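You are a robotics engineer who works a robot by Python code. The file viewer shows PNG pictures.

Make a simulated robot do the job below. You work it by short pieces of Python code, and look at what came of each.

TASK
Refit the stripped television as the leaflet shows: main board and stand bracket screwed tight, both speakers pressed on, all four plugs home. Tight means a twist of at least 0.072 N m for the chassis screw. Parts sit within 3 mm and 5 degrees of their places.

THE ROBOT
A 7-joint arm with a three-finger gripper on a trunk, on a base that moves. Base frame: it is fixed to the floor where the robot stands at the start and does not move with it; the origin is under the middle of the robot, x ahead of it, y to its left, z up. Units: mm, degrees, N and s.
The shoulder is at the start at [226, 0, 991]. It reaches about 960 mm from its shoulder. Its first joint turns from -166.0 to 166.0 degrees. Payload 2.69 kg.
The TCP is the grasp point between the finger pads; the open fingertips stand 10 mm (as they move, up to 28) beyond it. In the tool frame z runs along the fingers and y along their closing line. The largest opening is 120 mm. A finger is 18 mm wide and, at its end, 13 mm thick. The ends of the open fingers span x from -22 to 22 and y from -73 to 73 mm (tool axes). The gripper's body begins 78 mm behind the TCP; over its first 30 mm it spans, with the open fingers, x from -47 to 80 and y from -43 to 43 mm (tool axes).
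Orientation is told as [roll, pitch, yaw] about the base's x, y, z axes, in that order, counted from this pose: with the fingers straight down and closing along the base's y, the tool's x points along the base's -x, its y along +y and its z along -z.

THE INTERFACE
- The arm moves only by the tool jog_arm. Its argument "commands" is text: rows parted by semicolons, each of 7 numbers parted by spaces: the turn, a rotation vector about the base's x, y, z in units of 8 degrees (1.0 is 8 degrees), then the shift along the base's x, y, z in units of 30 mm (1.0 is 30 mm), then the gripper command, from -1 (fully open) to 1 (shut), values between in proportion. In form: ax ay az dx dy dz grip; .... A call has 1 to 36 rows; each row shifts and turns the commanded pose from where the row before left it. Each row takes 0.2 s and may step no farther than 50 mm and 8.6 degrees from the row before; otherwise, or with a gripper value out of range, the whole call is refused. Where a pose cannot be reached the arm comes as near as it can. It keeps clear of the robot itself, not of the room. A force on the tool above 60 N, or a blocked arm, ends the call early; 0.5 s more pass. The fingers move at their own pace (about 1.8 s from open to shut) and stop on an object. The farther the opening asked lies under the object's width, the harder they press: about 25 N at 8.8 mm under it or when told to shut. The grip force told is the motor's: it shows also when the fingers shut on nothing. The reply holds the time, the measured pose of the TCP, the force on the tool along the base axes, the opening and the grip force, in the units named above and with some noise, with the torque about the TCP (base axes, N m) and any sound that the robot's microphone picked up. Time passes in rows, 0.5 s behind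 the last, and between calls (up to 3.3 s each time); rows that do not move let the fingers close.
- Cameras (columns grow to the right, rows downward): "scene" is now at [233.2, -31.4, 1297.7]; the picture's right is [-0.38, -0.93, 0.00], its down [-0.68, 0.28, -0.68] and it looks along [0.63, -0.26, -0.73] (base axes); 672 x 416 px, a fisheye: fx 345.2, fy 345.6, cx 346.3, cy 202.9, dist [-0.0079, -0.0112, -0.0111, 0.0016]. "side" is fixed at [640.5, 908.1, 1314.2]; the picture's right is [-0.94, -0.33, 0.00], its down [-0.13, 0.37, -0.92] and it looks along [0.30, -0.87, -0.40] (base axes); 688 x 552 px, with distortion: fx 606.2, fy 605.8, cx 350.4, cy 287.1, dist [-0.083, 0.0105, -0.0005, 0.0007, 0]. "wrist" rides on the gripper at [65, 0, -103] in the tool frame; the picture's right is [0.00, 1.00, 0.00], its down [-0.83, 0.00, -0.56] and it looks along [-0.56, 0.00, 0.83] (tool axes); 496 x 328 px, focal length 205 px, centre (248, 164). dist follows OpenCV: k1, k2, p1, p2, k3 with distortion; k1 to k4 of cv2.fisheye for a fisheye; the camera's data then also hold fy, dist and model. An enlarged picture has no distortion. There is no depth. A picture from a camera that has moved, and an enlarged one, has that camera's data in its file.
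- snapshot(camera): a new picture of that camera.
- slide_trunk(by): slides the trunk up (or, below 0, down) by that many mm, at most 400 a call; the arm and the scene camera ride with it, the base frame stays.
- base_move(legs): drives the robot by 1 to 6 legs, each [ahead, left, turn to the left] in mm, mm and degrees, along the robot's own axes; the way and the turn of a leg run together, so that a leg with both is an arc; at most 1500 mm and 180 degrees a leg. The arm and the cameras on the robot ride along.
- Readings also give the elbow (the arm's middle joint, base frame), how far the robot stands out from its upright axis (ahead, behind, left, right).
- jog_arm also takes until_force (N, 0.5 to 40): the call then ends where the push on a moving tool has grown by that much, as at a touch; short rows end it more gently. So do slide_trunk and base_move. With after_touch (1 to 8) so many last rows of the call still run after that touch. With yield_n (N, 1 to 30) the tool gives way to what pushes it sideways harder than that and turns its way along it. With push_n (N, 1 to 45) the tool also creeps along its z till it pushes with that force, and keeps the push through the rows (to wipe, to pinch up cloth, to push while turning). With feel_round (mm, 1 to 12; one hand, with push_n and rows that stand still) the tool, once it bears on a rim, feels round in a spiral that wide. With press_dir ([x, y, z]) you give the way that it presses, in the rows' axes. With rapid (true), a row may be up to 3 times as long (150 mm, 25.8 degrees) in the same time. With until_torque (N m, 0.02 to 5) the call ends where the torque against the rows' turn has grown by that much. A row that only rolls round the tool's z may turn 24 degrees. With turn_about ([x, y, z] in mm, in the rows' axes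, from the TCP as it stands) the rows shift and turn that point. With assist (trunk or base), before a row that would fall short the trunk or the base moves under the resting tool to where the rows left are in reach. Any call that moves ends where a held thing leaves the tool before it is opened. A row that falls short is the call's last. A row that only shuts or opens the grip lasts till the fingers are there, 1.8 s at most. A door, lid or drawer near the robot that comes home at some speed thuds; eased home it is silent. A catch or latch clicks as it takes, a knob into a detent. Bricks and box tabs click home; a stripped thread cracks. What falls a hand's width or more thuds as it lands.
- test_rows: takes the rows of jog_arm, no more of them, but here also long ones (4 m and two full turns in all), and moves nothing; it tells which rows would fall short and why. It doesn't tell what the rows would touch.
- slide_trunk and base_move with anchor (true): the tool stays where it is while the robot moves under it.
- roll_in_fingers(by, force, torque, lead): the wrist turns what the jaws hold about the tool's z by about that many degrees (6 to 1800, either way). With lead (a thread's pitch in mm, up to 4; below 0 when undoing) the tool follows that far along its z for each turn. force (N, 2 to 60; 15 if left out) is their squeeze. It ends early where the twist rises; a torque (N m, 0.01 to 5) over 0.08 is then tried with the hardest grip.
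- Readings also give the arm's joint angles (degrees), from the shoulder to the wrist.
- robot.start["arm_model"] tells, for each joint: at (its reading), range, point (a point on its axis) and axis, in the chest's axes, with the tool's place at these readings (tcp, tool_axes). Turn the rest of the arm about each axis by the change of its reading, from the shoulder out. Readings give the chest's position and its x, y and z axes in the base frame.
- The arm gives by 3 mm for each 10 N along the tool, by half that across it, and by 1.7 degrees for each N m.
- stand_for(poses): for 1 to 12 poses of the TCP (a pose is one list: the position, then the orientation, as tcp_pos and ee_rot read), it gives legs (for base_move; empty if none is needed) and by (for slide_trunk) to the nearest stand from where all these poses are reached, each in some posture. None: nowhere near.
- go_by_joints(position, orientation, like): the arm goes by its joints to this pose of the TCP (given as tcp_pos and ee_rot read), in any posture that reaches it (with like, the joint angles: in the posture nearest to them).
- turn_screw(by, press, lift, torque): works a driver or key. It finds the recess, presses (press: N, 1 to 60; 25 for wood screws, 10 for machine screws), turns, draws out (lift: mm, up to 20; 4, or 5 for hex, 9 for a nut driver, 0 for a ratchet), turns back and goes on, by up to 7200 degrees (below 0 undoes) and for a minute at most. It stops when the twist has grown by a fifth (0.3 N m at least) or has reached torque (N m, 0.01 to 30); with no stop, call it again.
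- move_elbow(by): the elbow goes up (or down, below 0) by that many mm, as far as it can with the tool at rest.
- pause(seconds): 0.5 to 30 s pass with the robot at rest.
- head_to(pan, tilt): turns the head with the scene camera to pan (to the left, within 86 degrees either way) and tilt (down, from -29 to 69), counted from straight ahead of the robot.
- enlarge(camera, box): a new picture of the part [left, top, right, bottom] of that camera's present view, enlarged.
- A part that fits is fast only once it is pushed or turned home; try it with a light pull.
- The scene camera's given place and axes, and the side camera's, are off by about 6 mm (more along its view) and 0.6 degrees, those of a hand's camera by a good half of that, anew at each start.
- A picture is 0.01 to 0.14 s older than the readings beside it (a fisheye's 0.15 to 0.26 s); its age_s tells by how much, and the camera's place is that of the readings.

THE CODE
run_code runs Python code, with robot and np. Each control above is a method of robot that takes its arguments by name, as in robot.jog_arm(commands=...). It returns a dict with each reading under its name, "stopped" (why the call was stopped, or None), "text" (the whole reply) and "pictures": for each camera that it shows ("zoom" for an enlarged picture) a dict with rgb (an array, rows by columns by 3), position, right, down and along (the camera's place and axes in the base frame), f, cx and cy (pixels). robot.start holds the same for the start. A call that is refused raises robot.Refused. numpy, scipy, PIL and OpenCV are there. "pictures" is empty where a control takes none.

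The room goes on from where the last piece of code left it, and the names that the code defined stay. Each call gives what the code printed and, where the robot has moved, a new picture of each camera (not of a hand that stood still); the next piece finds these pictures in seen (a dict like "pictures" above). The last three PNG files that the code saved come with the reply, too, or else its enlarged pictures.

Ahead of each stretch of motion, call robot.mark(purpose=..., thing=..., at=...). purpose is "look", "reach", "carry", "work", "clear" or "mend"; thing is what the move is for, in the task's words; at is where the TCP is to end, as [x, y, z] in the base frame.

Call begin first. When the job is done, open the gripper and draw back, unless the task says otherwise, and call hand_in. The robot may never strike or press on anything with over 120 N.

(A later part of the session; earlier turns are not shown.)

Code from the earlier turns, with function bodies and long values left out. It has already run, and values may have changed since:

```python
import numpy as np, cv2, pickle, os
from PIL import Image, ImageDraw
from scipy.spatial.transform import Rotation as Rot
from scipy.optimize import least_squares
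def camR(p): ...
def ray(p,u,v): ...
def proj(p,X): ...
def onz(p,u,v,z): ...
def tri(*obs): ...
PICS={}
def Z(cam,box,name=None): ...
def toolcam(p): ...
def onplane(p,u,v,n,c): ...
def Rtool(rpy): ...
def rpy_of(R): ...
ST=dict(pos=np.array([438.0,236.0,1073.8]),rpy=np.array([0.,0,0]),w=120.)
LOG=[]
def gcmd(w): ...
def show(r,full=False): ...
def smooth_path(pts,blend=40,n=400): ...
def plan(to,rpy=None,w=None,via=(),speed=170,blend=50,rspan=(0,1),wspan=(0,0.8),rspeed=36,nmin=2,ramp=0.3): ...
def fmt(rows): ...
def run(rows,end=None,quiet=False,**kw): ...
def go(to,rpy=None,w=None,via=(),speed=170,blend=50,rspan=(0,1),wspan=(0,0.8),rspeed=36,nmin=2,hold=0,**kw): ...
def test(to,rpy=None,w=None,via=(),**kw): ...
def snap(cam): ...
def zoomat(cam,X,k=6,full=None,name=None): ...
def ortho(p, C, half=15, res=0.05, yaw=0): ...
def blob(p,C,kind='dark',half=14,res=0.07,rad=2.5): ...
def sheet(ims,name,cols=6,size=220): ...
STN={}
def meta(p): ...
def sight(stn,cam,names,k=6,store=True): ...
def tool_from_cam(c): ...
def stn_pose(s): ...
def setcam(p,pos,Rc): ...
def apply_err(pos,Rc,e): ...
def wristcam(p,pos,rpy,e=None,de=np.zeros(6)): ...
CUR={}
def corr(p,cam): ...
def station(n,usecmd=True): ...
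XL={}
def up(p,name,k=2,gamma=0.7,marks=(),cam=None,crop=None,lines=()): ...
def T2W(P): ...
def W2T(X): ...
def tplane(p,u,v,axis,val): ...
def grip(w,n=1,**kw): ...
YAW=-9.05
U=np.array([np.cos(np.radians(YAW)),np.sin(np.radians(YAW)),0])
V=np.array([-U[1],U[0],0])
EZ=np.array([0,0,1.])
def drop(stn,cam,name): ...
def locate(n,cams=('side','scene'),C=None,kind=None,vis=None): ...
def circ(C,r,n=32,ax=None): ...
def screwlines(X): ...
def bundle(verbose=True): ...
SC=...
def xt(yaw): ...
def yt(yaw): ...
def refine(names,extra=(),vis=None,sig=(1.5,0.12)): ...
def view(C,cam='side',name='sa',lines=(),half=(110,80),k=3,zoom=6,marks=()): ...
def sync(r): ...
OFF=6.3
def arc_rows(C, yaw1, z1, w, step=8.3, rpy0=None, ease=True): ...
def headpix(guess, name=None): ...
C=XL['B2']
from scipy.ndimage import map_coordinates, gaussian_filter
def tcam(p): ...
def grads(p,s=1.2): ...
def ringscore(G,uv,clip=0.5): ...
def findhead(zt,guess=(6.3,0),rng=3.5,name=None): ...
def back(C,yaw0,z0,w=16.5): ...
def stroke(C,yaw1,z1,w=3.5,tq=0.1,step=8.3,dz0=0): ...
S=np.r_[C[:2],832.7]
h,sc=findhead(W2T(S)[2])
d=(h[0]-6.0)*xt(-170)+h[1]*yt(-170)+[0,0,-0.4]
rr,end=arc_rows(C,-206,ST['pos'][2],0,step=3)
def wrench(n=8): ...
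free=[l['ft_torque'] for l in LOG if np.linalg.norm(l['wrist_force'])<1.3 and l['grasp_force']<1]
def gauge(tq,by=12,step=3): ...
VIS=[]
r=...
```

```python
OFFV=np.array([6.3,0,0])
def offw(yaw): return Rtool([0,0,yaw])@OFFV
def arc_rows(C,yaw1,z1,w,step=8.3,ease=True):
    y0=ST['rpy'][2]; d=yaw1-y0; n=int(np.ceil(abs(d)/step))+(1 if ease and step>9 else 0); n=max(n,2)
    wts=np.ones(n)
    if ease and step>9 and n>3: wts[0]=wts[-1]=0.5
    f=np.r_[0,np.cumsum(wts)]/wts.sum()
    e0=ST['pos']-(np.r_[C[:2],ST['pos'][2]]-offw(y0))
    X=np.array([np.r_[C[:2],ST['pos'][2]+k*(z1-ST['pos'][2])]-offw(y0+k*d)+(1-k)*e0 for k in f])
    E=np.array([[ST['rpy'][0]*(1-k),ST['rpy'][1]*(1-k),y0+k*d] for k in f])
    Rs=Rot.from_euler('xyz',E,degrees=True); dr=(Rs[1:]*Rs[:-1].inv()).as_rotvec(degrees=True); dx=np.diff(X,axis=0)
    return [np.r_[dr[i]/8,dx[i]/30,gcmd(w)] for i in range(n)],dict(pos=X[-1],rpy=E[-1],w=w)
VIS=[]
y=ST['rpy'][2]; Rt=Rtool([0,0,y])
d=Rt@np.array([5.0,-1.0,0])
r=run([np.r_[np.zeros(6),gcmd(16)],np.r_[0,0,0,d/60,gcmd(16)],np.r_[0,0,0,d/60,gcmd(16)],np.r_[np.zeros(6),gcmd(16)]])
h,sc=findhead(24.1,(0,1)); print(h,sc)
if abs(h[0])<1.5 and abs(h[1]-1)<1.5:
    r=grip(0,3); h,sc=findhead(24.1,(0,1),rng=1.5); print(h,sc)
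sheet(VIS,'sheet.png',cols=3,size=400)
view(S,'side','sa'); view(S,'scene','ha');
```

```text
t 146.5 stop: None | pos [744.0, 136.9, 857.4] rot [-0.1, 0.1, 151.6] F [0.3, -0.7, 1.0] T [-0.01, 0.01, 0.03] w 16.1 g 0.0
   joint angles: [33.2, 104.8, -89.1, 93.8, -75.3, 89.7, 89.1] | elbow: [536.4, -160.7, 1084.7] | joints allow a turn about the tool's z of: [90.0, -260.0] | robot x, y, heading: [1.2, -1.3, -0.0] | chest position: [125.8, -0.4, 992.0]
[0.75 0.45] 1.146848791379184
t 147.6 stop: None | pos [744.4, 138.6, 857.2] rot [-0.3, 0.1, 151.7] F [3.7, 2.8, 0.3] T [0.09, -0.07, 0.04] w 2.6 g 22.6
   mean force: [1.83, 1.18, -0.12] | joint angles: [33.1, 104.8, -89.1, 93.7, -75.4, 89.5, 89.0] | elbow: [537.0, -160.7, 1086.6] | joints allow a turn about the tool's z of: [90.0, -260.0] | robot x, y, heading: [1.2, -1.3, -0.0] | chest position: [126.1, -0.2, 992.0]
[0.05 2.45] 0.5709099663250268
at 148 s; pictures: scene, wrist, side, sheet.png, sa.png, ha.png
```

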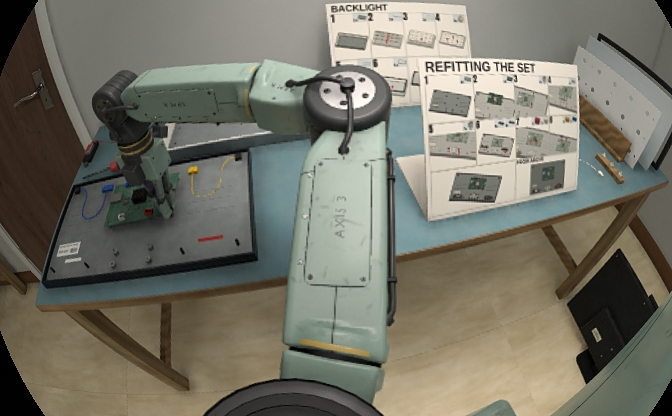

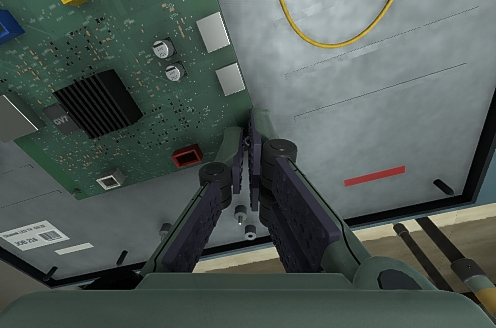

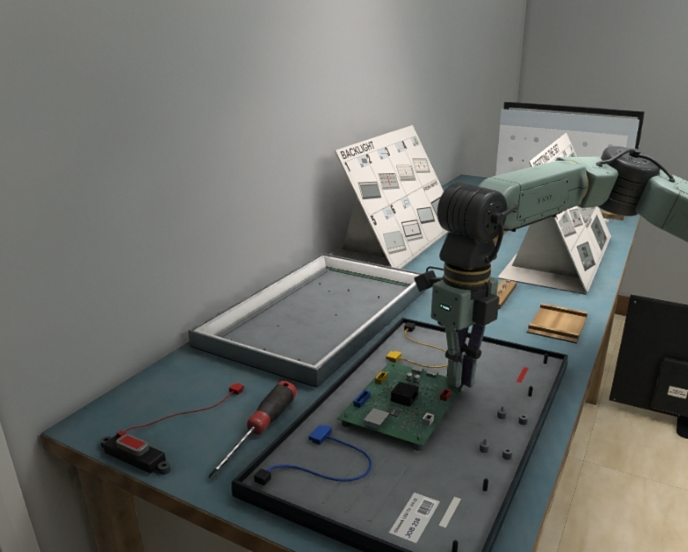

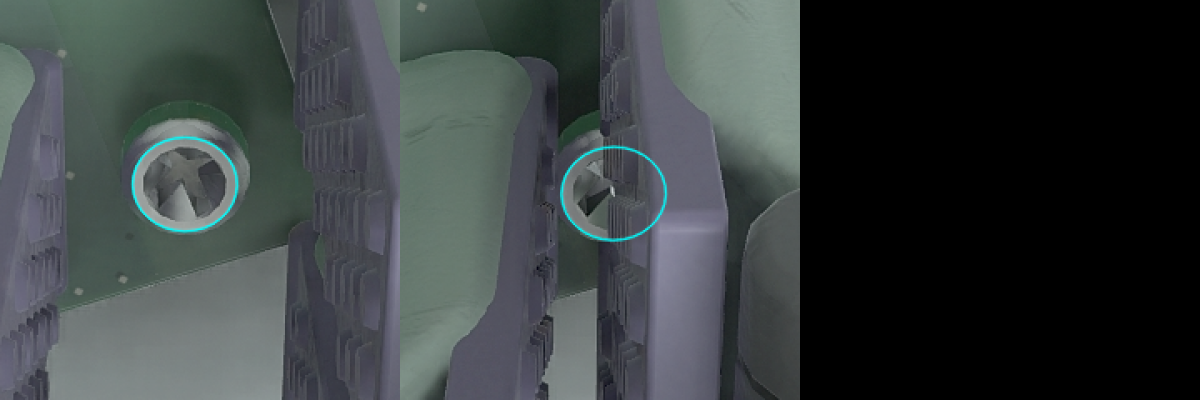

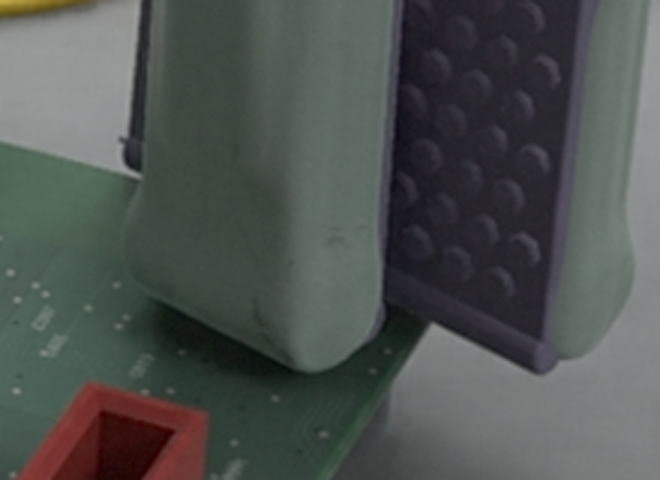

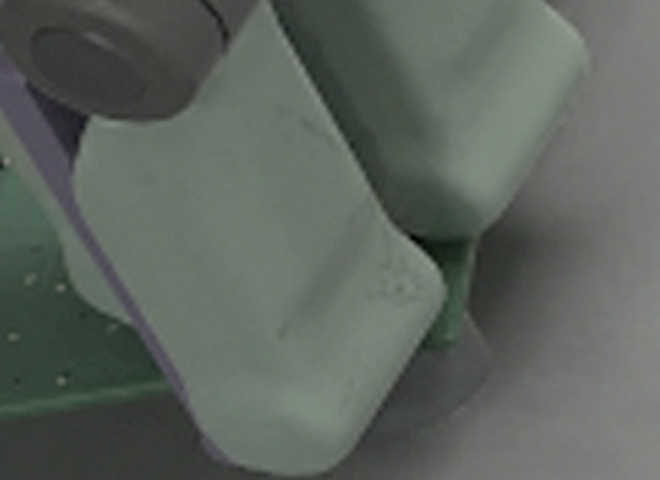

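```python
OFFV=np.array([0,3.3,0]); y=ST['rpy'][2]; ST['pos']=np.r_[C[:2],857.0]-offw(y)
def gauge(tq,by=12,step=3,w=0):
    y0=ST['rpy'][2]; z0=ST['pos'][2]
    rr,end=arc_rows(C,y0-by,z0,w,step=step); r=run(rr,end,until_torque=tq)
    if r['stopped']:
        y=y0+(r['ee_rot'][2]-y0+180)%360-180; ST['rpy']=np.array([0,0,y]); ST['pos']=np.r_[C[:2],z0]-offw(y)
    return r
VIS=[]
r=gauge(0.12,by=20,step=4)
print(findhead(24.1,(0,3.3),rng=1.5))
sheet(VIS,'sheet.png',cols=3,size=400)
```

```text
t 149.8 stop: stopped in row 5: the held thing left the tool; the commanded pose is now the measured one | pos [745.9, 137.0, 859.4] rot [-0.1, 0.2, 131.6] F [0.6, 0.9, 0.1] T [0.03, -0.01, -0.01] w 0.0 g 20.0
   joint angles: [33.0, 106.5, -90.6, 93.3, -73.8, 88.5, 108.3] | elbow: [534.6, -160.4, 1096.1] | joints allow a turn about the tool's z of: [70.0, -280.0] | robot x, y, heading: [1.2, -1.3, -0.0] | chest position: [125.8, -0.4, 992.0] | stopped in row 5: the held thing left the tool; the commanded pose is now the measured one
(array([1.05, 3.65]), np.float64(0.25624251568233347))
at 150 s; pictures: scene, wrist, side, sheet.png
```

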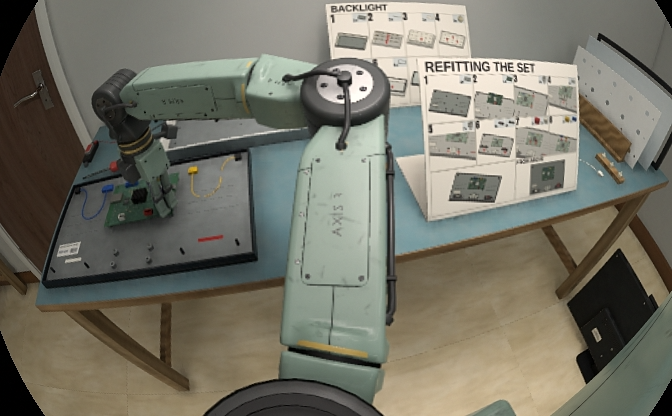

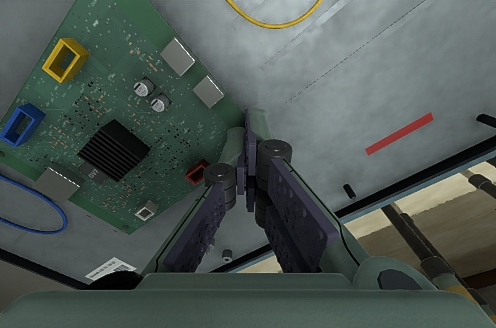

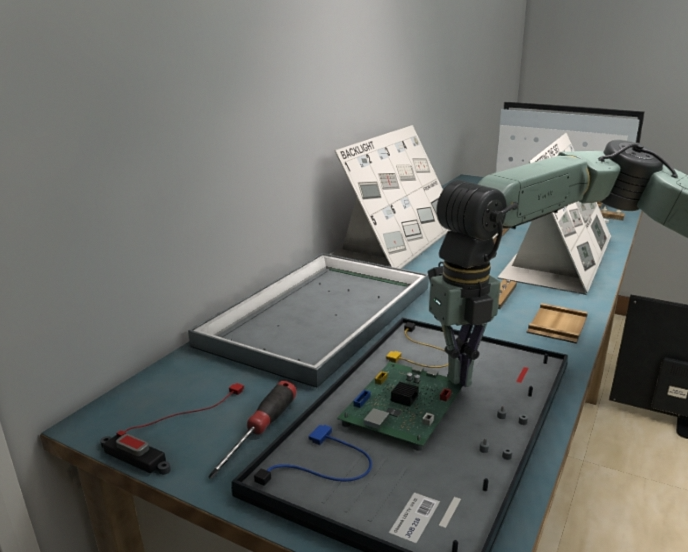

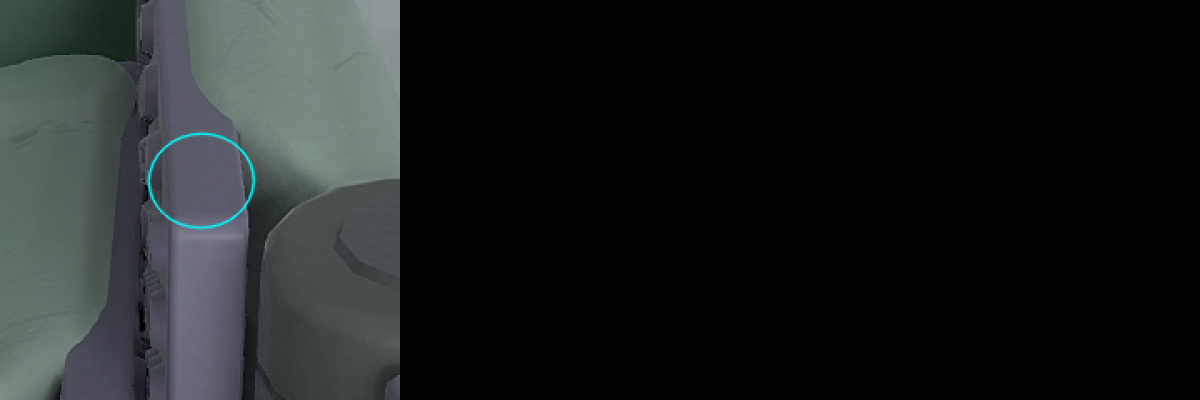

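```python
OFFV=np.array([6.3,0,0])
ST['pos']=np.array([746.0,137.2,859.4]); ST['w']=0
S2=SC[1]; T=S2+6.3*U
robot.mark(purpose='reach',thing='chassis screw',at=[T[0],T[1],841])
r=go([T[0],T[1],853],[0.1,-0.1,-9.05],w=20,via=[[746,137.2,905],[T[0],T[1],905]],speed=170,blend=30,wspan=(0.02,0.3),rspan=(0.05,0.95),rspeed=42,hold=1)
ST['rpy']=np.array([0,0,-9.05])
station('s9',False); VIS=[]
h,sc=findhead(W2T(S2)[2],W2T(S2)[:2]); print('head',W2T(S2),h,sc)
print('K1',locate('K1'),XL['K1']); print('K2',locate('K2'),XL['K2']); print('E1',locate('E1',vis=VIS),XL['B1'])
sheet(VIS,'sheet.png',cols=3,size=300)
BC=(XL['B1']+XL['B2'])/2+76*V
ps=corr(zoomat('side',BC,5,corr(snap('side'),'side')),'side'); ph=corr(zoomat('scene',BC,4.6,corr(snap('scene'),'scene')),'scene')
PICS['bs']=ps; PICS['bh']=ph
a,_=ortho(ps,np.r_[BC[:2],828.5],(66,90),0.25,YAW); b,_=ortho(ph,np.r_[BC[:2],828.5],(66,90),0.25,YAW)
Image.fromarray(np.hstack([a,b])).save('o.png')
```

```text
t 158.6 stop: None | pos [730.6, -255.9, 853.5] rot [0.1, 0.4, -9.2] F [0.7, 0.6, -0.7] T [0.0, 0.03, -0.03] w 19.0 g 0.0
   joint angles: [70.1, 96.2, -82.4, 85.8, -83.9, 98.3, -154.1] | elbow: [382.0, -324.2, 1036.5] | joints allow a turn about the tool's z of: [330.0, -10.0] | robot x, y, heading: [1.2, -1.3, -0.0] | chest position: [125.8, -0.4, 992.4]
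s9 cmd [ 731.19 -255.21  853.  ] [ 0.    0.   -9.05] read [730.6, -255.9, 853.5] [0.1, 0.4, -9.2] cam [ 729.43 -255.68  853.77] [ 0.25  0.47 -8.98]
head [ 4.96  0.65 35.63] [5.51 0.6 ] 0.8591772980458336
K1 (array([643.51, 187.18, 824.93]), [0.01, 0.01]) [643.48 187.27 824.87]
K2 (array([656.42, 268.29, 824.96]), [0.04, 0.04]) [656.41 268.4  824.89]
E1 (array([848.75, 119.25, 828.32]), [0.03, 0.03]) [848.51 119.26 827.02]
at 159 s; pictures: scene, wrist, side, sheet.png, o.png
```

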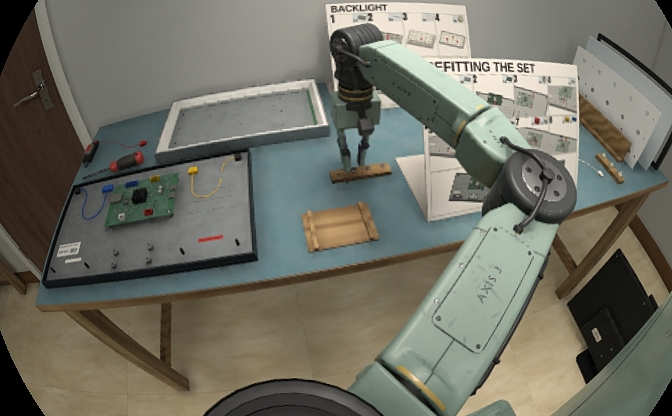

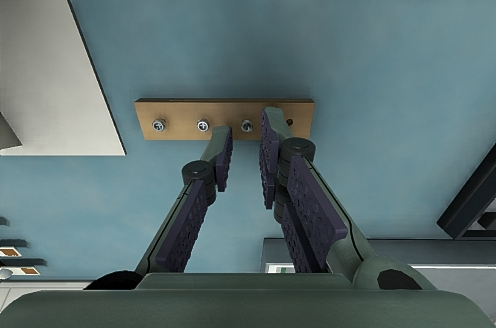

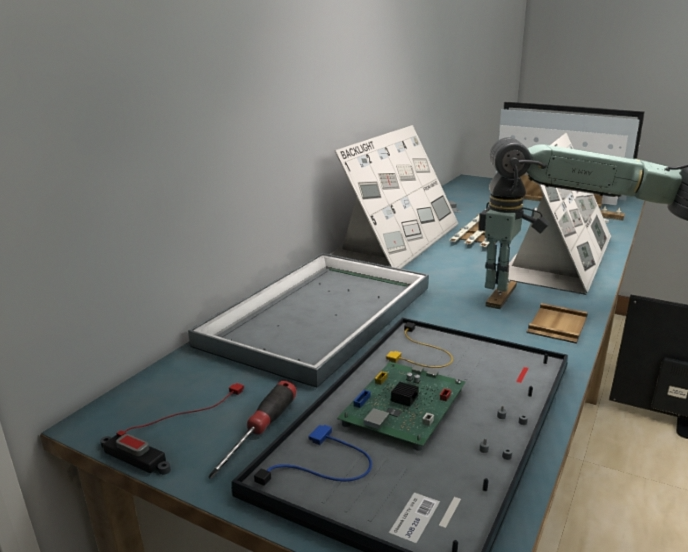

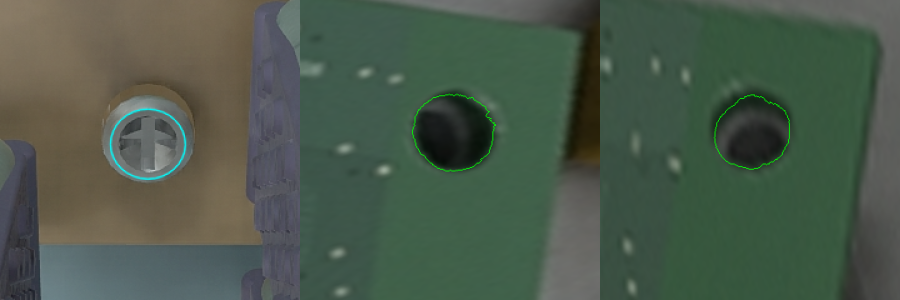

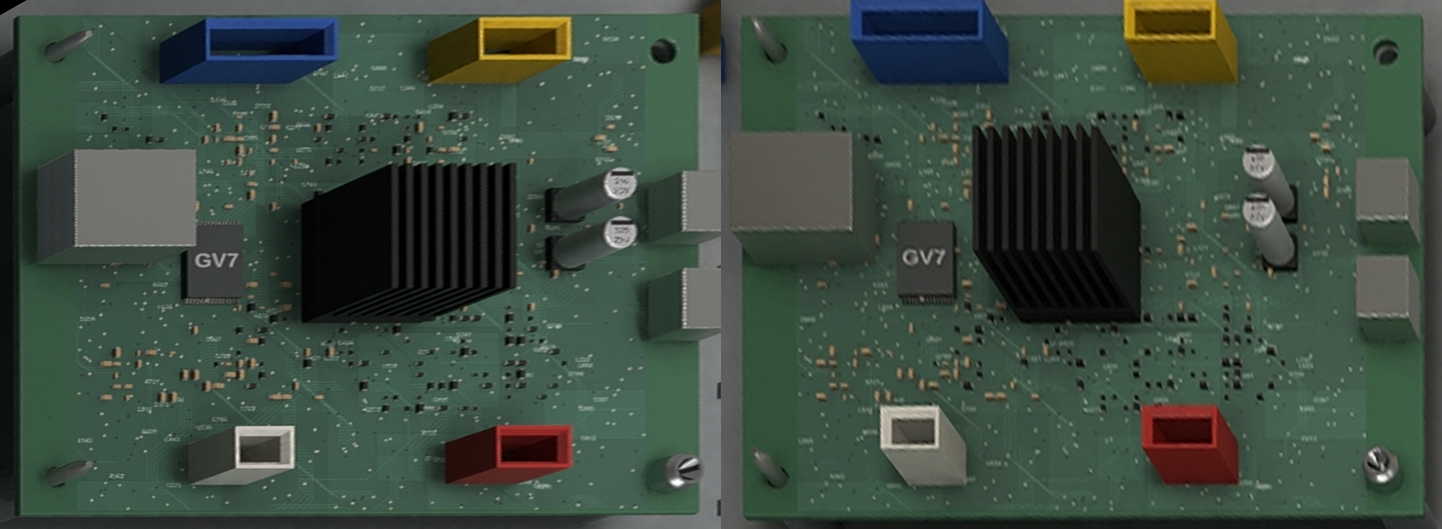

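```python
def hp(im):
    g=np.log(im.astype(np.float32).mean(-1)+8); return (gaussian_filter(g,1.2)-gaussian_filter(g,8)).astype(np.float32)
PATCH=[(50,-55),(32,-60),(30,-40),(30,-10),(50,-5),(30,10),(30,35),(50,58),(-25,-55),(-30,-30),(-30,0),(-30,30),(-28,58),(-50,-55),(-50,0),(-50,58),(0,-33)]
BZ=828.5
def match(ref,p,C,half=7,search=4,res=0.12):
    a,_=ortho(ref,C,half,res); b,_=ortho(p,C,half+search,res)
    m=cv2.matchTemplate(hp(b),hp(a),cv2.TM_CCOEFF_NORMED); i,j=np.unravel_index(m.argmax(),m.shape)
    if i in(0,m.shape[0]-1) or j in(0,m.shape[1]-1): return None,0
    di=0.5*(m[i-1,j]-m[i+1,j])/(m[i-1,j]-2*m[i,j]+m[i+1,j]); dj=0.5*(m[i,j-1]-m[i,j+1])/(m[i,j-1]-2*m[i,j]+m[i,j+1])
    return np.array([search-(i+di)*res,search-(j+dj)*res,0]),m[i,j]
zs=[]
for u,v in PATCH:
    Cc=np.r_[(BC+u*U+v*V)[:2],BZ]; d,s=match(PICS['bh'],PICS['bs'],Cc)
    if s>0.6:
        X,e=tri((PICS['bh'],*proj(PICS['bh'],Cc)),(PICS['bs'],*proj(PICS['bs'],Cc+d))); zs.append(X[2])
print(np.round(zs,2)); BZ=float(np.median(zs))
def refine_board(nmax=6,sig=(1.5,0.12),quiet=False):
    CUR['de']=np.zeros(6); full=corr(snap('wrist'),'wrist'); ob=[]
    cs=[np.r_[(BC+u*U+v*V)[:2],BZ] for u,v in PATCH]
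    cs=[c for c in cs if (camR(full)@(c-full['position']))[2]>30 and 12<proj(full,c)[0]<484 and 12<proj(full,c)[1]<262]
    for c in cs:
        p=zoomat('wrist',c,6,full); pc=corr(p,'wrist'); d,s=match(PICS['bh'],pc,c)
        if s>0.55: ob.append((meta(p),proj(pc,c+d),c))
    if not ob: print('no patch'); return
    def res(de):
        out=[]
        for p,uv,C in ob:
            q=wristcam(p,CUR['pos'],CUR['rpy'],None,de); c=camR(q)@(C-q['position'])
            out.append((c[:2]-(np.array(uv)-[p['cx'],p['cy']])/p['f']*c[2])/0.1)
        return np.r_[np.concatenate(out),de/([sig[0]]*3+[sig[1]]*3)]
    s=least_squares(res,np.zeros(6),loss='soft_l1',f_scale=1.5); CUR['de']=s.x
    if not quiet: print('refined',len(ob),'pos',CUR['pos']+s.x[:3],'de',s.x,'rms',(np.std(s.fun[:-6])*0.1).round(2))
ST['rpy']=np.array([0.2,0.45,-9.05]); ST['pos']=CUR['pos']+[0.5,0,0]
r=go(ST['pos']+0.5*U+0.7*V+[0,0,-13.2],[0,0,-9.05],speed=30,hold=1)
station('s9',False); VIS=[]; h,sc=findhead(W2T(S2)[2]); print('head',W2T(S2),h,sc)
if 4.8<h[0]<7.8 and abs(h[1])<1.3:
    r=grip(0,2); station('s9',False); zt=W2T(S2)[2]; h,sc=findhead(zt); SH=np.r_[h,zt]; print(SH)
    if 8.6<r['gripper_width']<9.6:
        C=XL['B1']; T=C-Rtool([0,0,20])@SH; p0=ST['pos']
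        robot.mark(purpose='carry',thing='chassis screw',at=[T[0],T[1],858])
        r=go([T[0],T[1],BZ+SH[2]+12.3+3],[0,0,20],via=[[p0[0],p0[1],897],[T[0],T[1],897]],speed=170,blend=28,rspan=(0.35,0.9),hold=2)
        station('s10',False); refine_board(); print(findhead(SH[2])); tip=T2W(SH+[0,0,12.3]); print('tip',tip,C)
        view(tip,lines=[circ(tip,2.5),circ(C,2.5)]); view(tip,'scene','ha',lines=[circ(tip,2.5),circ(C,2.5)])
sheet(VIS,'sheet.png',cols=3,size=300)
```

```text
[828.58 828.52 828.52]
t 159.8 stop: None | pos [731.7, -256.0, 839.4] rot [0.1, -0.1, -8.8] F [0.2, 0.4, 0.3] T [0.02, -0.01, 0.0] w 19.0 g 0.1
   joint angles: [70.4, 95.2, -83.3, 86.5, -85.1, 96.9, -154.5] | elbow: [377.8, -327.1, 1029.5] | joints allow a turn about the tool's z of: [330.0, -10.0] | robot x, y, heading: [1.2, -1.3, -0.0] | chest position: [125.8, -0.4, 992.4]
s9 cmd [ 731.12 -255.18  840.44] [ 0.    0.   -9.05] read [731.7, -256.0, 839.4] [0.1, -0.1, -8.8] cam [ 730.61 -256.51  839.62] [ 0.18 -0.11 -8.59]
head [ 6.47  1.03 21.45] [7.3 1.4] 1.0131301587943842
at 160 s; pictures: scene, wrist, side, sheet.png
```

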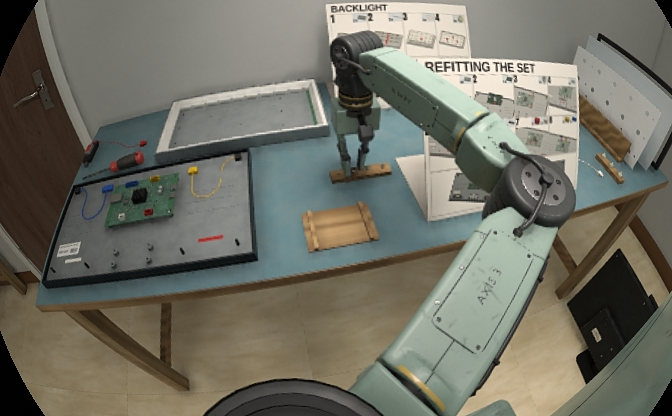

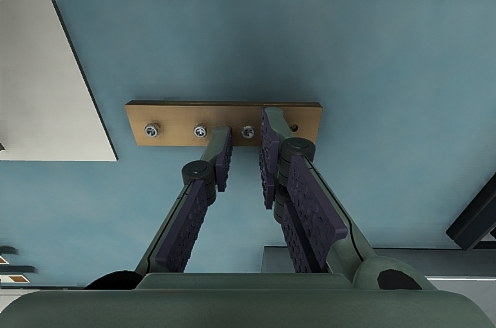

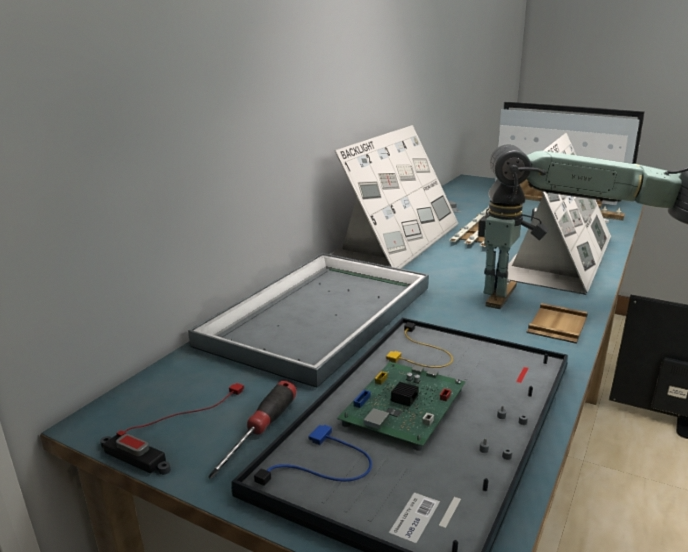

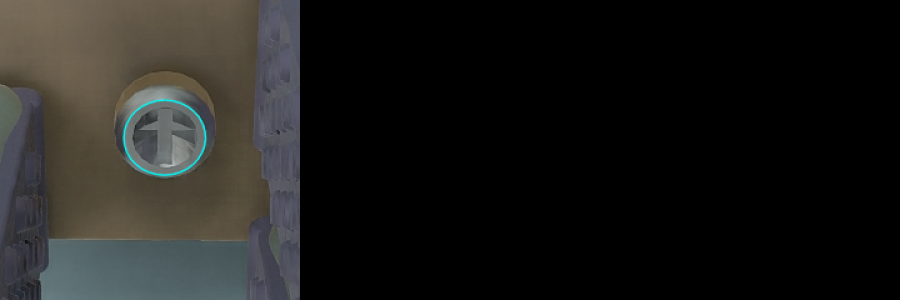

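```python
def nudge_close(d,w=0,n=2):
    d=np.array(d,float); rows=[np.r_[0,0,0,d/30,gcmd(ST['w'])]]+[np.r_[np.zeros(6),gcmd(w)]]*n
    return run(rows,dict(pos=ST['pos']+d,w=w))
VIS=[]
r=nudge_close(-0.8*U+1.2*V); station('s9',False); zt=W2T(S2)[2]; h,sc=findhead(zt); SH=np.r_[h,zt]; print(SH)
if 8.6<r['gripper_width']<9.6:
    C=XL['B1']; T=C-Rtool([0,0,20])@SH; p0=ST['pos']
    robot.mark(purpose='carry',thing='chassis screw',at=[T[0],T[1],858])
    r=go([T[0],T[1],BZ+SH[2]+12.3+3],[0,0,20],via=[[p0[0],p0[1],897],[T[0],T[1],897]],speed=170,blend=28,rspan=(0.45,0.9),hold=2)
    station('s10',False); refine_board(); print(findhead(SH[2])); tip=T2W(SH+[0,0,12.3]); print('tip',tip,C)
    view(tip,lines=[circ(tip,2.5),circ(C,2.5)]); view(tip,'scene','ha',lines=[circ(tip,2.5),circ(C,2.5)])
sheet(VIS,'sheet.png',cols=3,size=300)
```

```text
t 160.9 stop: None | pos [730.8, -255.4, 840.7] rot [-0.3, 0.0, -8.9] F [-0.1, -0.2, 1.9] T [0.04, 0.0, 0.01] w 9.1 g 24.8
   mean force: [0.4, 0.38, 1.97] | joint angles: [70.4, 95.3, -83.5, 86.9, -85.3, 97.0, -154.1] | elbow: [378.6, -325.5, 1028.8] | joints allow a turn about the tool's z of: [330.0, -10.0] | robot x, y, heading: [1.2, -1.3, -0.0] | chest position: [125.7, -0.4, 992.5]
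s9 cmd [ 730.52 -253.86  840.44] [ 0.    0.   -9.05] read [730.8, -255.4, 840.7] [-0.3, 0.0, -8.9] cam [ 731.33 -256.93  840.35] [-0.38  0.14 -8.58]
[ 5.65 -0.   22.48]
t 165.3 stop: None | pos [854.1, 120.7, 865.8] rot [-0.2, 0.0, 20.4] F [-0.8, 0.2, 0.3] T [-0.01, -0.04, 0.02] w 9.1 g 24.2
   mean force: [-0.13, -0.01, 0.15] | joint angles: [21.4, 99.0, -86.1, 63.8, -83.8, 97.5, -157.2] | elbow: [569.3, -99.1, 1050.7] | joints allow a turn about the tool's z of: [330.0, -10.0] | robot x, y, heading: [1.2, -1.3, -0.0] | chest position: [125.8, -0.3, 992.4]
s10 cmd [853.82 121.19 866.3 ] [ 0.  0. 20.] read [854.1, 120.7, 865.8] [-0.2, 0.0, 20.4] cam [855.14 119.3  864.93] [-0.2  -0.03 20.56]
refined 7 pos [854.89 119.51 865.88] de [ 0.28 -0.49  0.52 -0.05 -0.01 -0.31] rms 0.22
(array([ 5.8 , -0.15]), np.float64(0.8064041618001802))
tip [849.64 117.42 831.11] [848.51 119.26 827.02]
at 165 s; pictures: scene, wrist, side, sa.png, ha.png, sheet.png
```

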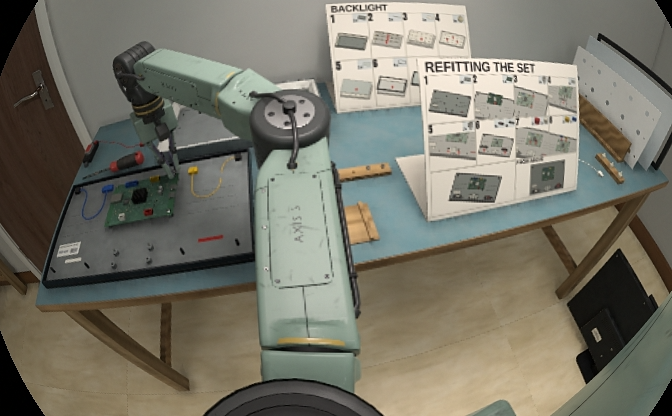

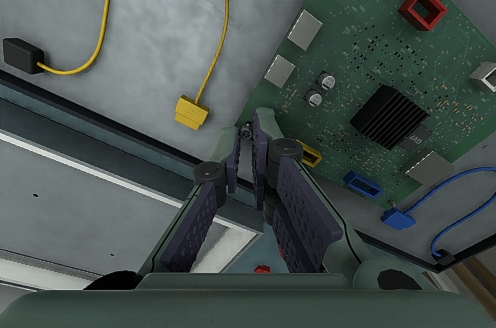

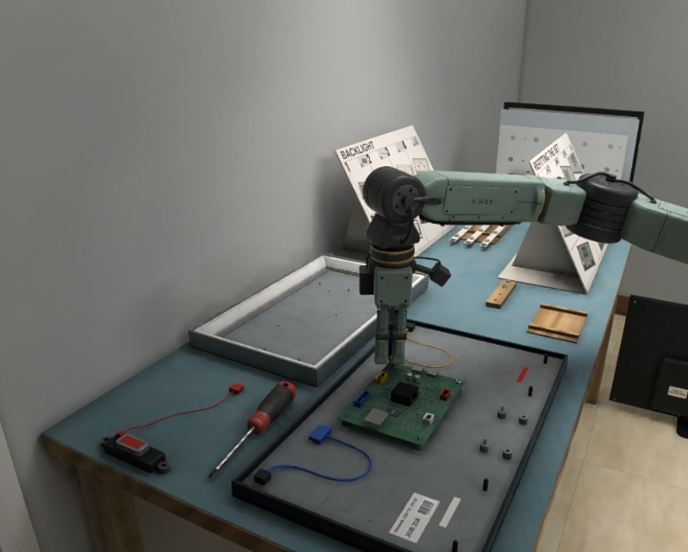

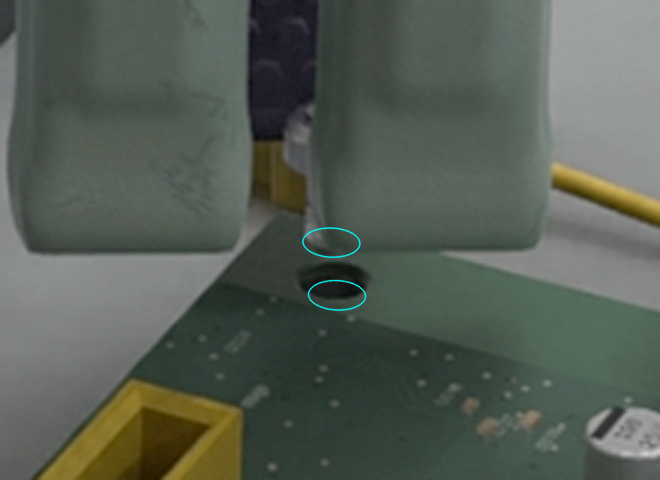

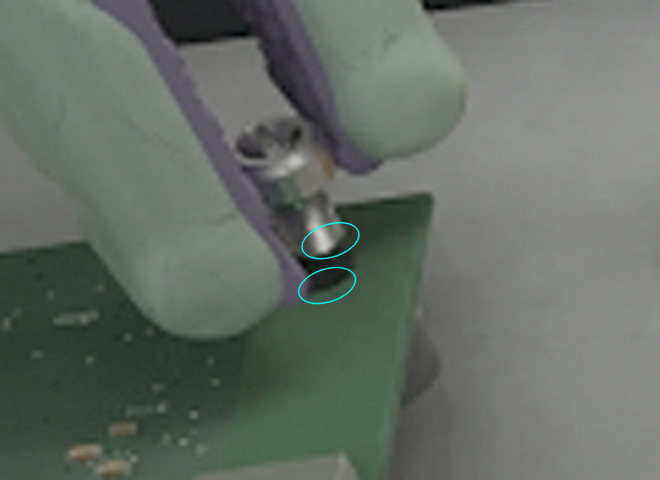

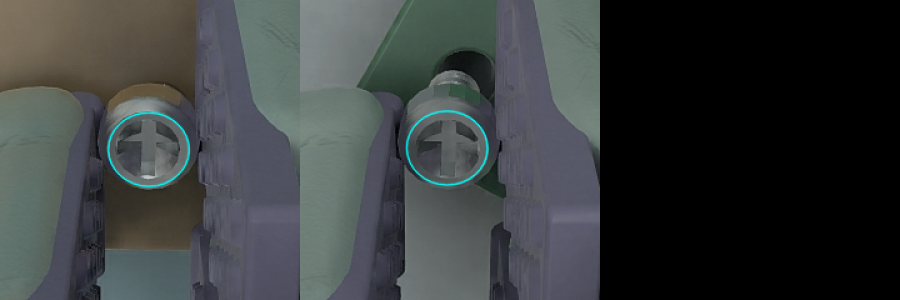

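```python
TIP=SH+[0.1,0.65,12.3]
tip=T2W(TIP); ST['pos']=T2W([0,0,0]); p0=ST['pos']; d=np.r_[(C-tip)[:2],0]; print(d)
r=go(p0+d+[0,0,-7.5],via=[p0+d+[0,0,-1]],blend=0.5,speed=5,hold=1,until_force=3)
station('s10',False); refine_board(); VIS=[]; print(findhead(SH[2])); tip=T2W(TIP); print('tip',tip,C)
view(tip,'scene','ha',lines=[circ(tip,2.5),circ(C,2.5)]); sheet(VIS,'sheet.png',cols=3,size=300)
```

```text
[-0.81  1.26  0.  ]
t 168.2 stop: stopped in row 12: the force on the tool changed by as much as was asked; the commanded pose now lies on the row's line, as far along as the tool got | pos [853.8, 121.6, 857.8] rot [-0.3, 0.1, 20.3] F [0.6, -2.7, -0.4] T [0.02, 0.01, 0.02] w 9.1 g 25.0
   joint angles: [21.5, 98.4, -86.5, 64.4, -84.1, 96.8, -156.8] | elbow: [569.6, -99.3, 1046.3] | joints allow a turn about the tool's z of: [330.0, -10.0] | robot x, y, heading: [1.2, -1.3, -0.0] | chest position: [125.8, -0.4, 992.4] | stopped in row 12: the force on the tool changed by as much as was asked; the commanded pose now lies on the row's line, as far along as the tool got
s10 cmd [853.8 121.6 857.8] [ 0.  0. 20.] read [853.8, 121.6, 857.8] [-0.3, 0.1, 20.3] cam [853.07 121.51 857.03] [-0.2  -0.03 20.47]
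refined 7 pos [854.21 121.07 857.48] de [ 0.77 -0.48  0.06 -0.05 -0.02 -0.22] rms 0.23
(array([ 5.65, -0.  ]), np.float64(0.95800513329959))
tip [848.63 119.52 822.7 ] [848.51 119.26 827.02]
at 168 s; pictures: scene, wrist, side, ha.png, sheet.png
```

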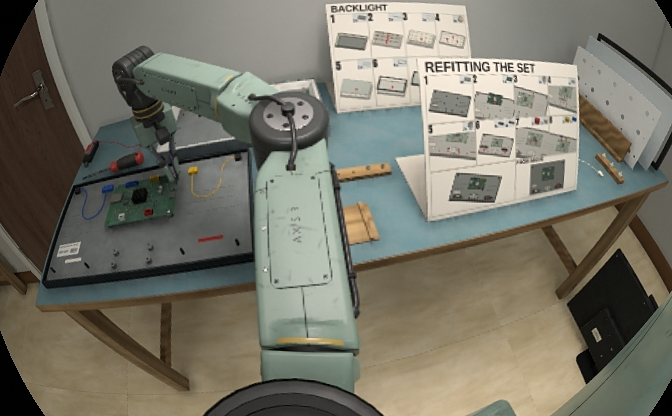

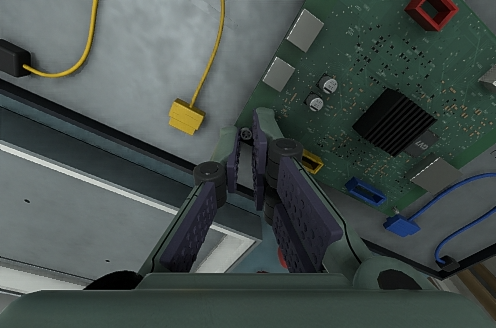

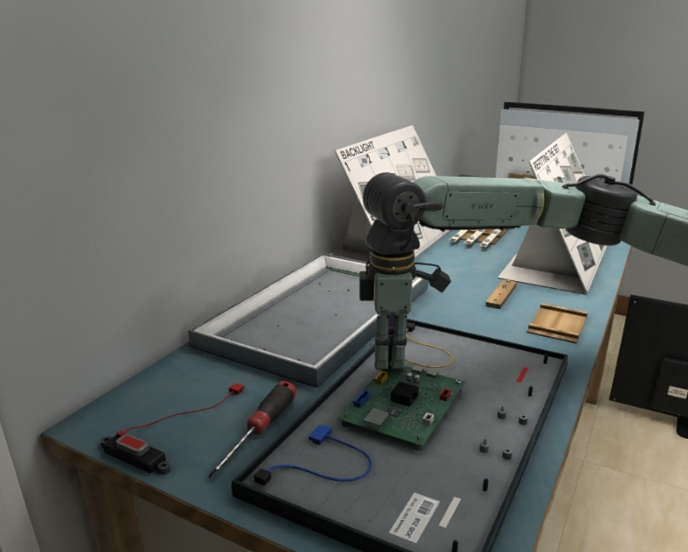

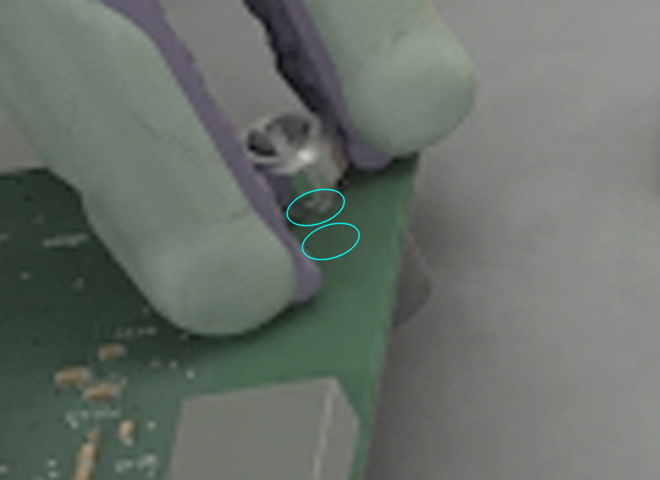

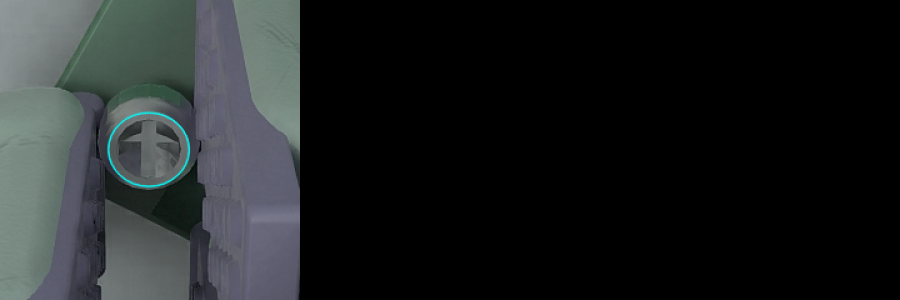

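```python
def stroke(C,yaw1,z1,w=3.5,tq=0.1,step=8.3,d0=None,close=True):
    rows=[]
    if d0 is not None and np.linalg.norm(d0)>0.05: rows.append(np.r_[0,0,0,np.array(d0)/30,gcmd(w)]); ST['pos']=ST['pos']+d0
    if close: rows.append(np.r_[np.zeros(6),gcmd(w)])
    ST['w']=w
    rr,end=arc_rows(C,yaw1,z1,w,step=step); y0=ST['rpy'][2]; z0=ST['pos'][2]
    r=run(rows+rr,end,quiet=True,until_torque=tq); brief(r)
    if r['stopped']:
        y=r['ee_rot'][2]; mid=(y0+yaw1)/2; y=mid+(y-mid+180)%360-180
        ST['rpy']=np.array([0,0,y]); ST['pos']=np.r_[C[:2],z0+(z1-z0)*(y-y0)/(yaw1-y0)]-offw(y)
    return r
def brief(r):
    LOG.append({k:v for k,v in r.items() if k!='pictures'})
    print('t',r['time'],r['stopped'],r['tcp_pos'],r['ee_rot'],'F',r['wrist_force'],'T',r['ft_torque'],'w',r['gripper_width'],r['grasp_force'],[l for l in r['text'].split('\n') if 'sound' in l or 'heard' in l])
def back(C,yaw0,z0,w=16.5):
    rows=[np.r_[np.zeros(6),gcmd(w)]]; ST['w']=w
    rr,end=arc_rows(C,yaw0,z0,w,step=20); dz=sum(x[5] for x in rr)
    for x in rr: x[5]=0
    rr[0][5]=dz
    r=run(rows+rr,end,quiet=True,rapid=True); brief(r); return r
def rundown(C,y0,y1,top,surf,ref,n=6,first=True):
    zg=surf+28.4; d0=None
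    for k in range(n):
        if not(first and k==0):
            r=back(C,y0,zg+0.5)
            if r['stopped']: break
            STN['t']=dict(pos=ST['pos'],rpy=ST['rpy'],r=LOG[-1],wcam=meta(snap('wrist')),usecmd=False); CUR['pos'],CUR['rpy']=stn_pose(STN['t']); ref()
            S=np.r_[C[:2],top]; h,sc=findhead(W2T(S)[2]); print('  head',W2T(S),h,round(sc,2))
            if sc<0.6 or abs(h[0]-6.3)>2.6 or abs(h[1])>2.6: break
            zt=T2W([0,0,0])[2]
            ST['pos']=np.r_[C[:2],zt]-Rtool([0,0,y0])@np.r_[h,0]
            d0=np.r_[C[:2],zg]-offw(y0)-ST['pos']
        r=stroke(C,y1,zg-0.3,w=0 if (first and k==0) else 1,tq=0.062,d0=d0,close=not(first and k==0))
        top-=0.8*(y0-ST['rpy'][2])/360; h,sc=findhead(zg-0.3-top); print('  end top',round(top,2),h,round(sc,2))
        if r['stopped'] or not 8.3<r['gripper_width']<9.8: break
    return top
robot.mark(purpose='work',thing='chassis screw',at=[843,120,857])
VIS=[]; ST['pos']=T2W([0,0,0])+[0,0,0.3]; ST['rpy']=np.array([-0.2,0,20.2])
top=rundown(C,20,-188,835.0,BZ,refine_board,n=5)
sheet(VIS,'sheet.png',cols=5,size=220)
S=np.r_[C[:2],top]; view(S,'scene','ha',lines=[circ(S-4.3*EZ,4.55),circ(S,3.62)]);
```

```text
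t 173.8 None [840.8, 119.8, 857.3] [-0.2, 0.3, 171.7] F [2.9, -0.1, -2.1] T [0.01, -0.05, 0.0] w 9.1 25.2 []
  end top 834.54 [ 6. -0.] 1.1
t 177.0 None [854.7, 121.6, 857.9] [-0.1, 0.2, 20.3] F [0.4, -0.1, -0.3] T [0.01, 0.02, -0.01] w 16.0 0.0 []
refined 6 pos [855.48 121.86 857.9 ] de [ 0.64  0.11  0.62 -0.12  0.02 -0.22] rms 0.21
  head [ 7.31  0.07 23.4 ] [ 7.  -0.6] 0.98
t 182.1 stopped in row 20: the torque grew by the amount asked; the commanded pose is now the measured one [846.6, 112.2, 856.0] [0.1, 0.3, -107.6] F [1.2, 1.2, -0.4] T [-0.02, 0.02, -0.05] w 9.6 24.7 []
  end top 834.25 [ 5.65 -0.  ] 1.15
at 182 s; pictures: scene, wrist, side, sheet.png, ha.png
```

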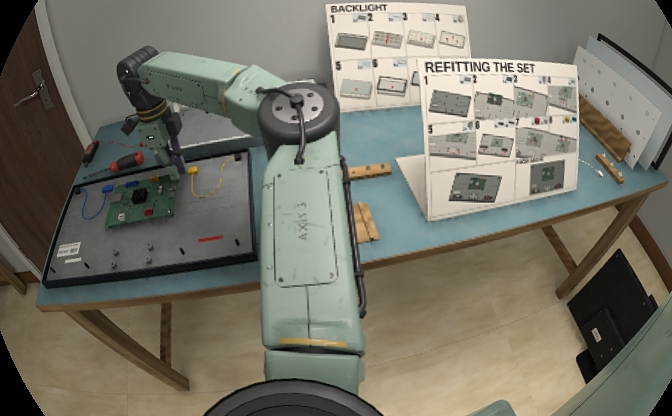

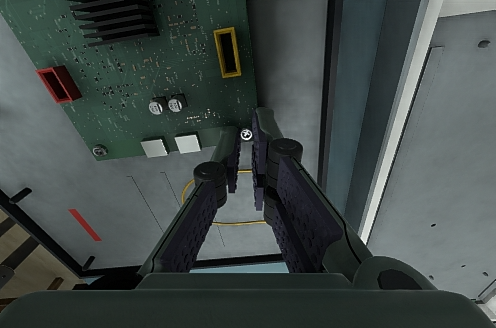

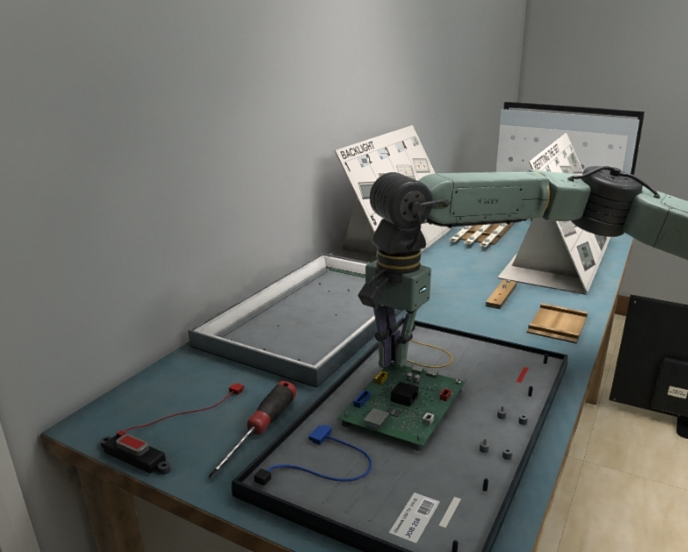

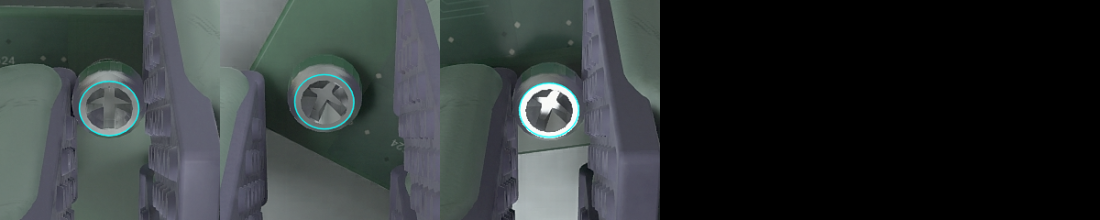

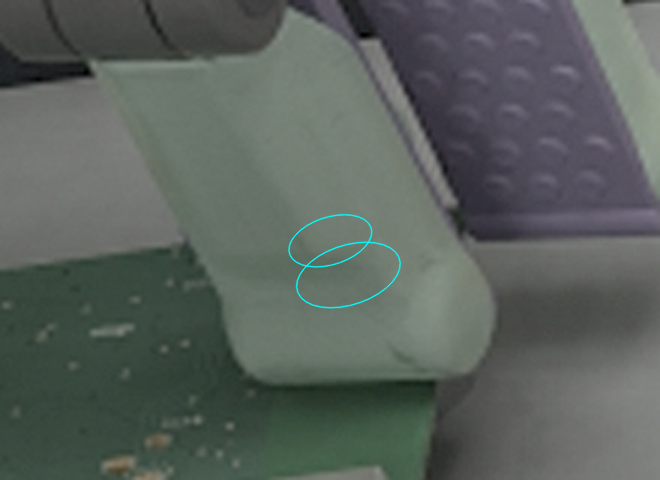

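```python
def rundown(C,y0,y1,top,surf,ref,n=6,first=True,lift=28.6):
    zg=surf+lift; d0=None
    for k in range(n):
        if not(first and k==0):
            r=back(C,y0,zg+0.4)
            if r['stopped']: break
            STN['t']=dict(pos=ST['pos'],rpy=ST['rpy'],r=LOG[-1],wcam=meta(snap('wrist')),usecmd=False); CUR['pos'],CUR['rpy']=stn_pose(STN['t']); ref()
            S=np.r_[C[:2],top]; h,sc=findhead(W2T(S)[2]); print('  head',W2T(S),h,round(sc,2))
            if sc<0.6 or abs(h[0]-6.3)>2.6 or abs(h[1])>2.6: break
            zt=T2W([0,0,0])[2]
            ST['pos']=np.r_[C[:2],zt]-Rtool([0,0,y0])@np.r_[h,0]
            d0=np.r_[C[:2],zg]-offw(y0)-ST['pos']
        ys=ST['rpy'][2]; near=top-0.8*(ys-y1)/360<surf+4.3
        r=stroke(C,y1,zg-0.3,w=0 if (first and k==0) else 1,tq=0.066 if near else 0.11,d0=d0,close=not(first and k==0))
        top-=0.8*(ys-ST['rpy'][2])/360; h,sc=findhead(zg-0.3-top); print('  end top',round(top,2),h,round(sc,2))
        if r['stopped'] or not 8.3<r['gripper_width']<9.9 or top<surf+4.0: break
    return top
VIS=[]; ST['pos'][2]=856.3
top=rundown(C,20,-188,top,BZ,refine_board,n=4)
sheet(VIS,'sheet.png',cols=7,size=190)
S=np.r_[C[:2],top]; view(S,'scene','ha',lines=[circ(S-4.3*EZ,4.55),circ(S,3.62)]);
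```

```text
t 183.9 stopped in row 5: the torque grew by the amount asked; the commanded pose is now the measured one [843.8, 115.4, 855.8] [0.0, -0.1, -135.9] F [0.0, -0.2, 0.0] T [-0.01, 0.04, 0.04] w 9.6 24.8 []
  end top 834.19 [ 5.45 -0.  ] 0.96
at 184 s; pictures: scene, wrist, side, sheet.png, ha.png
```

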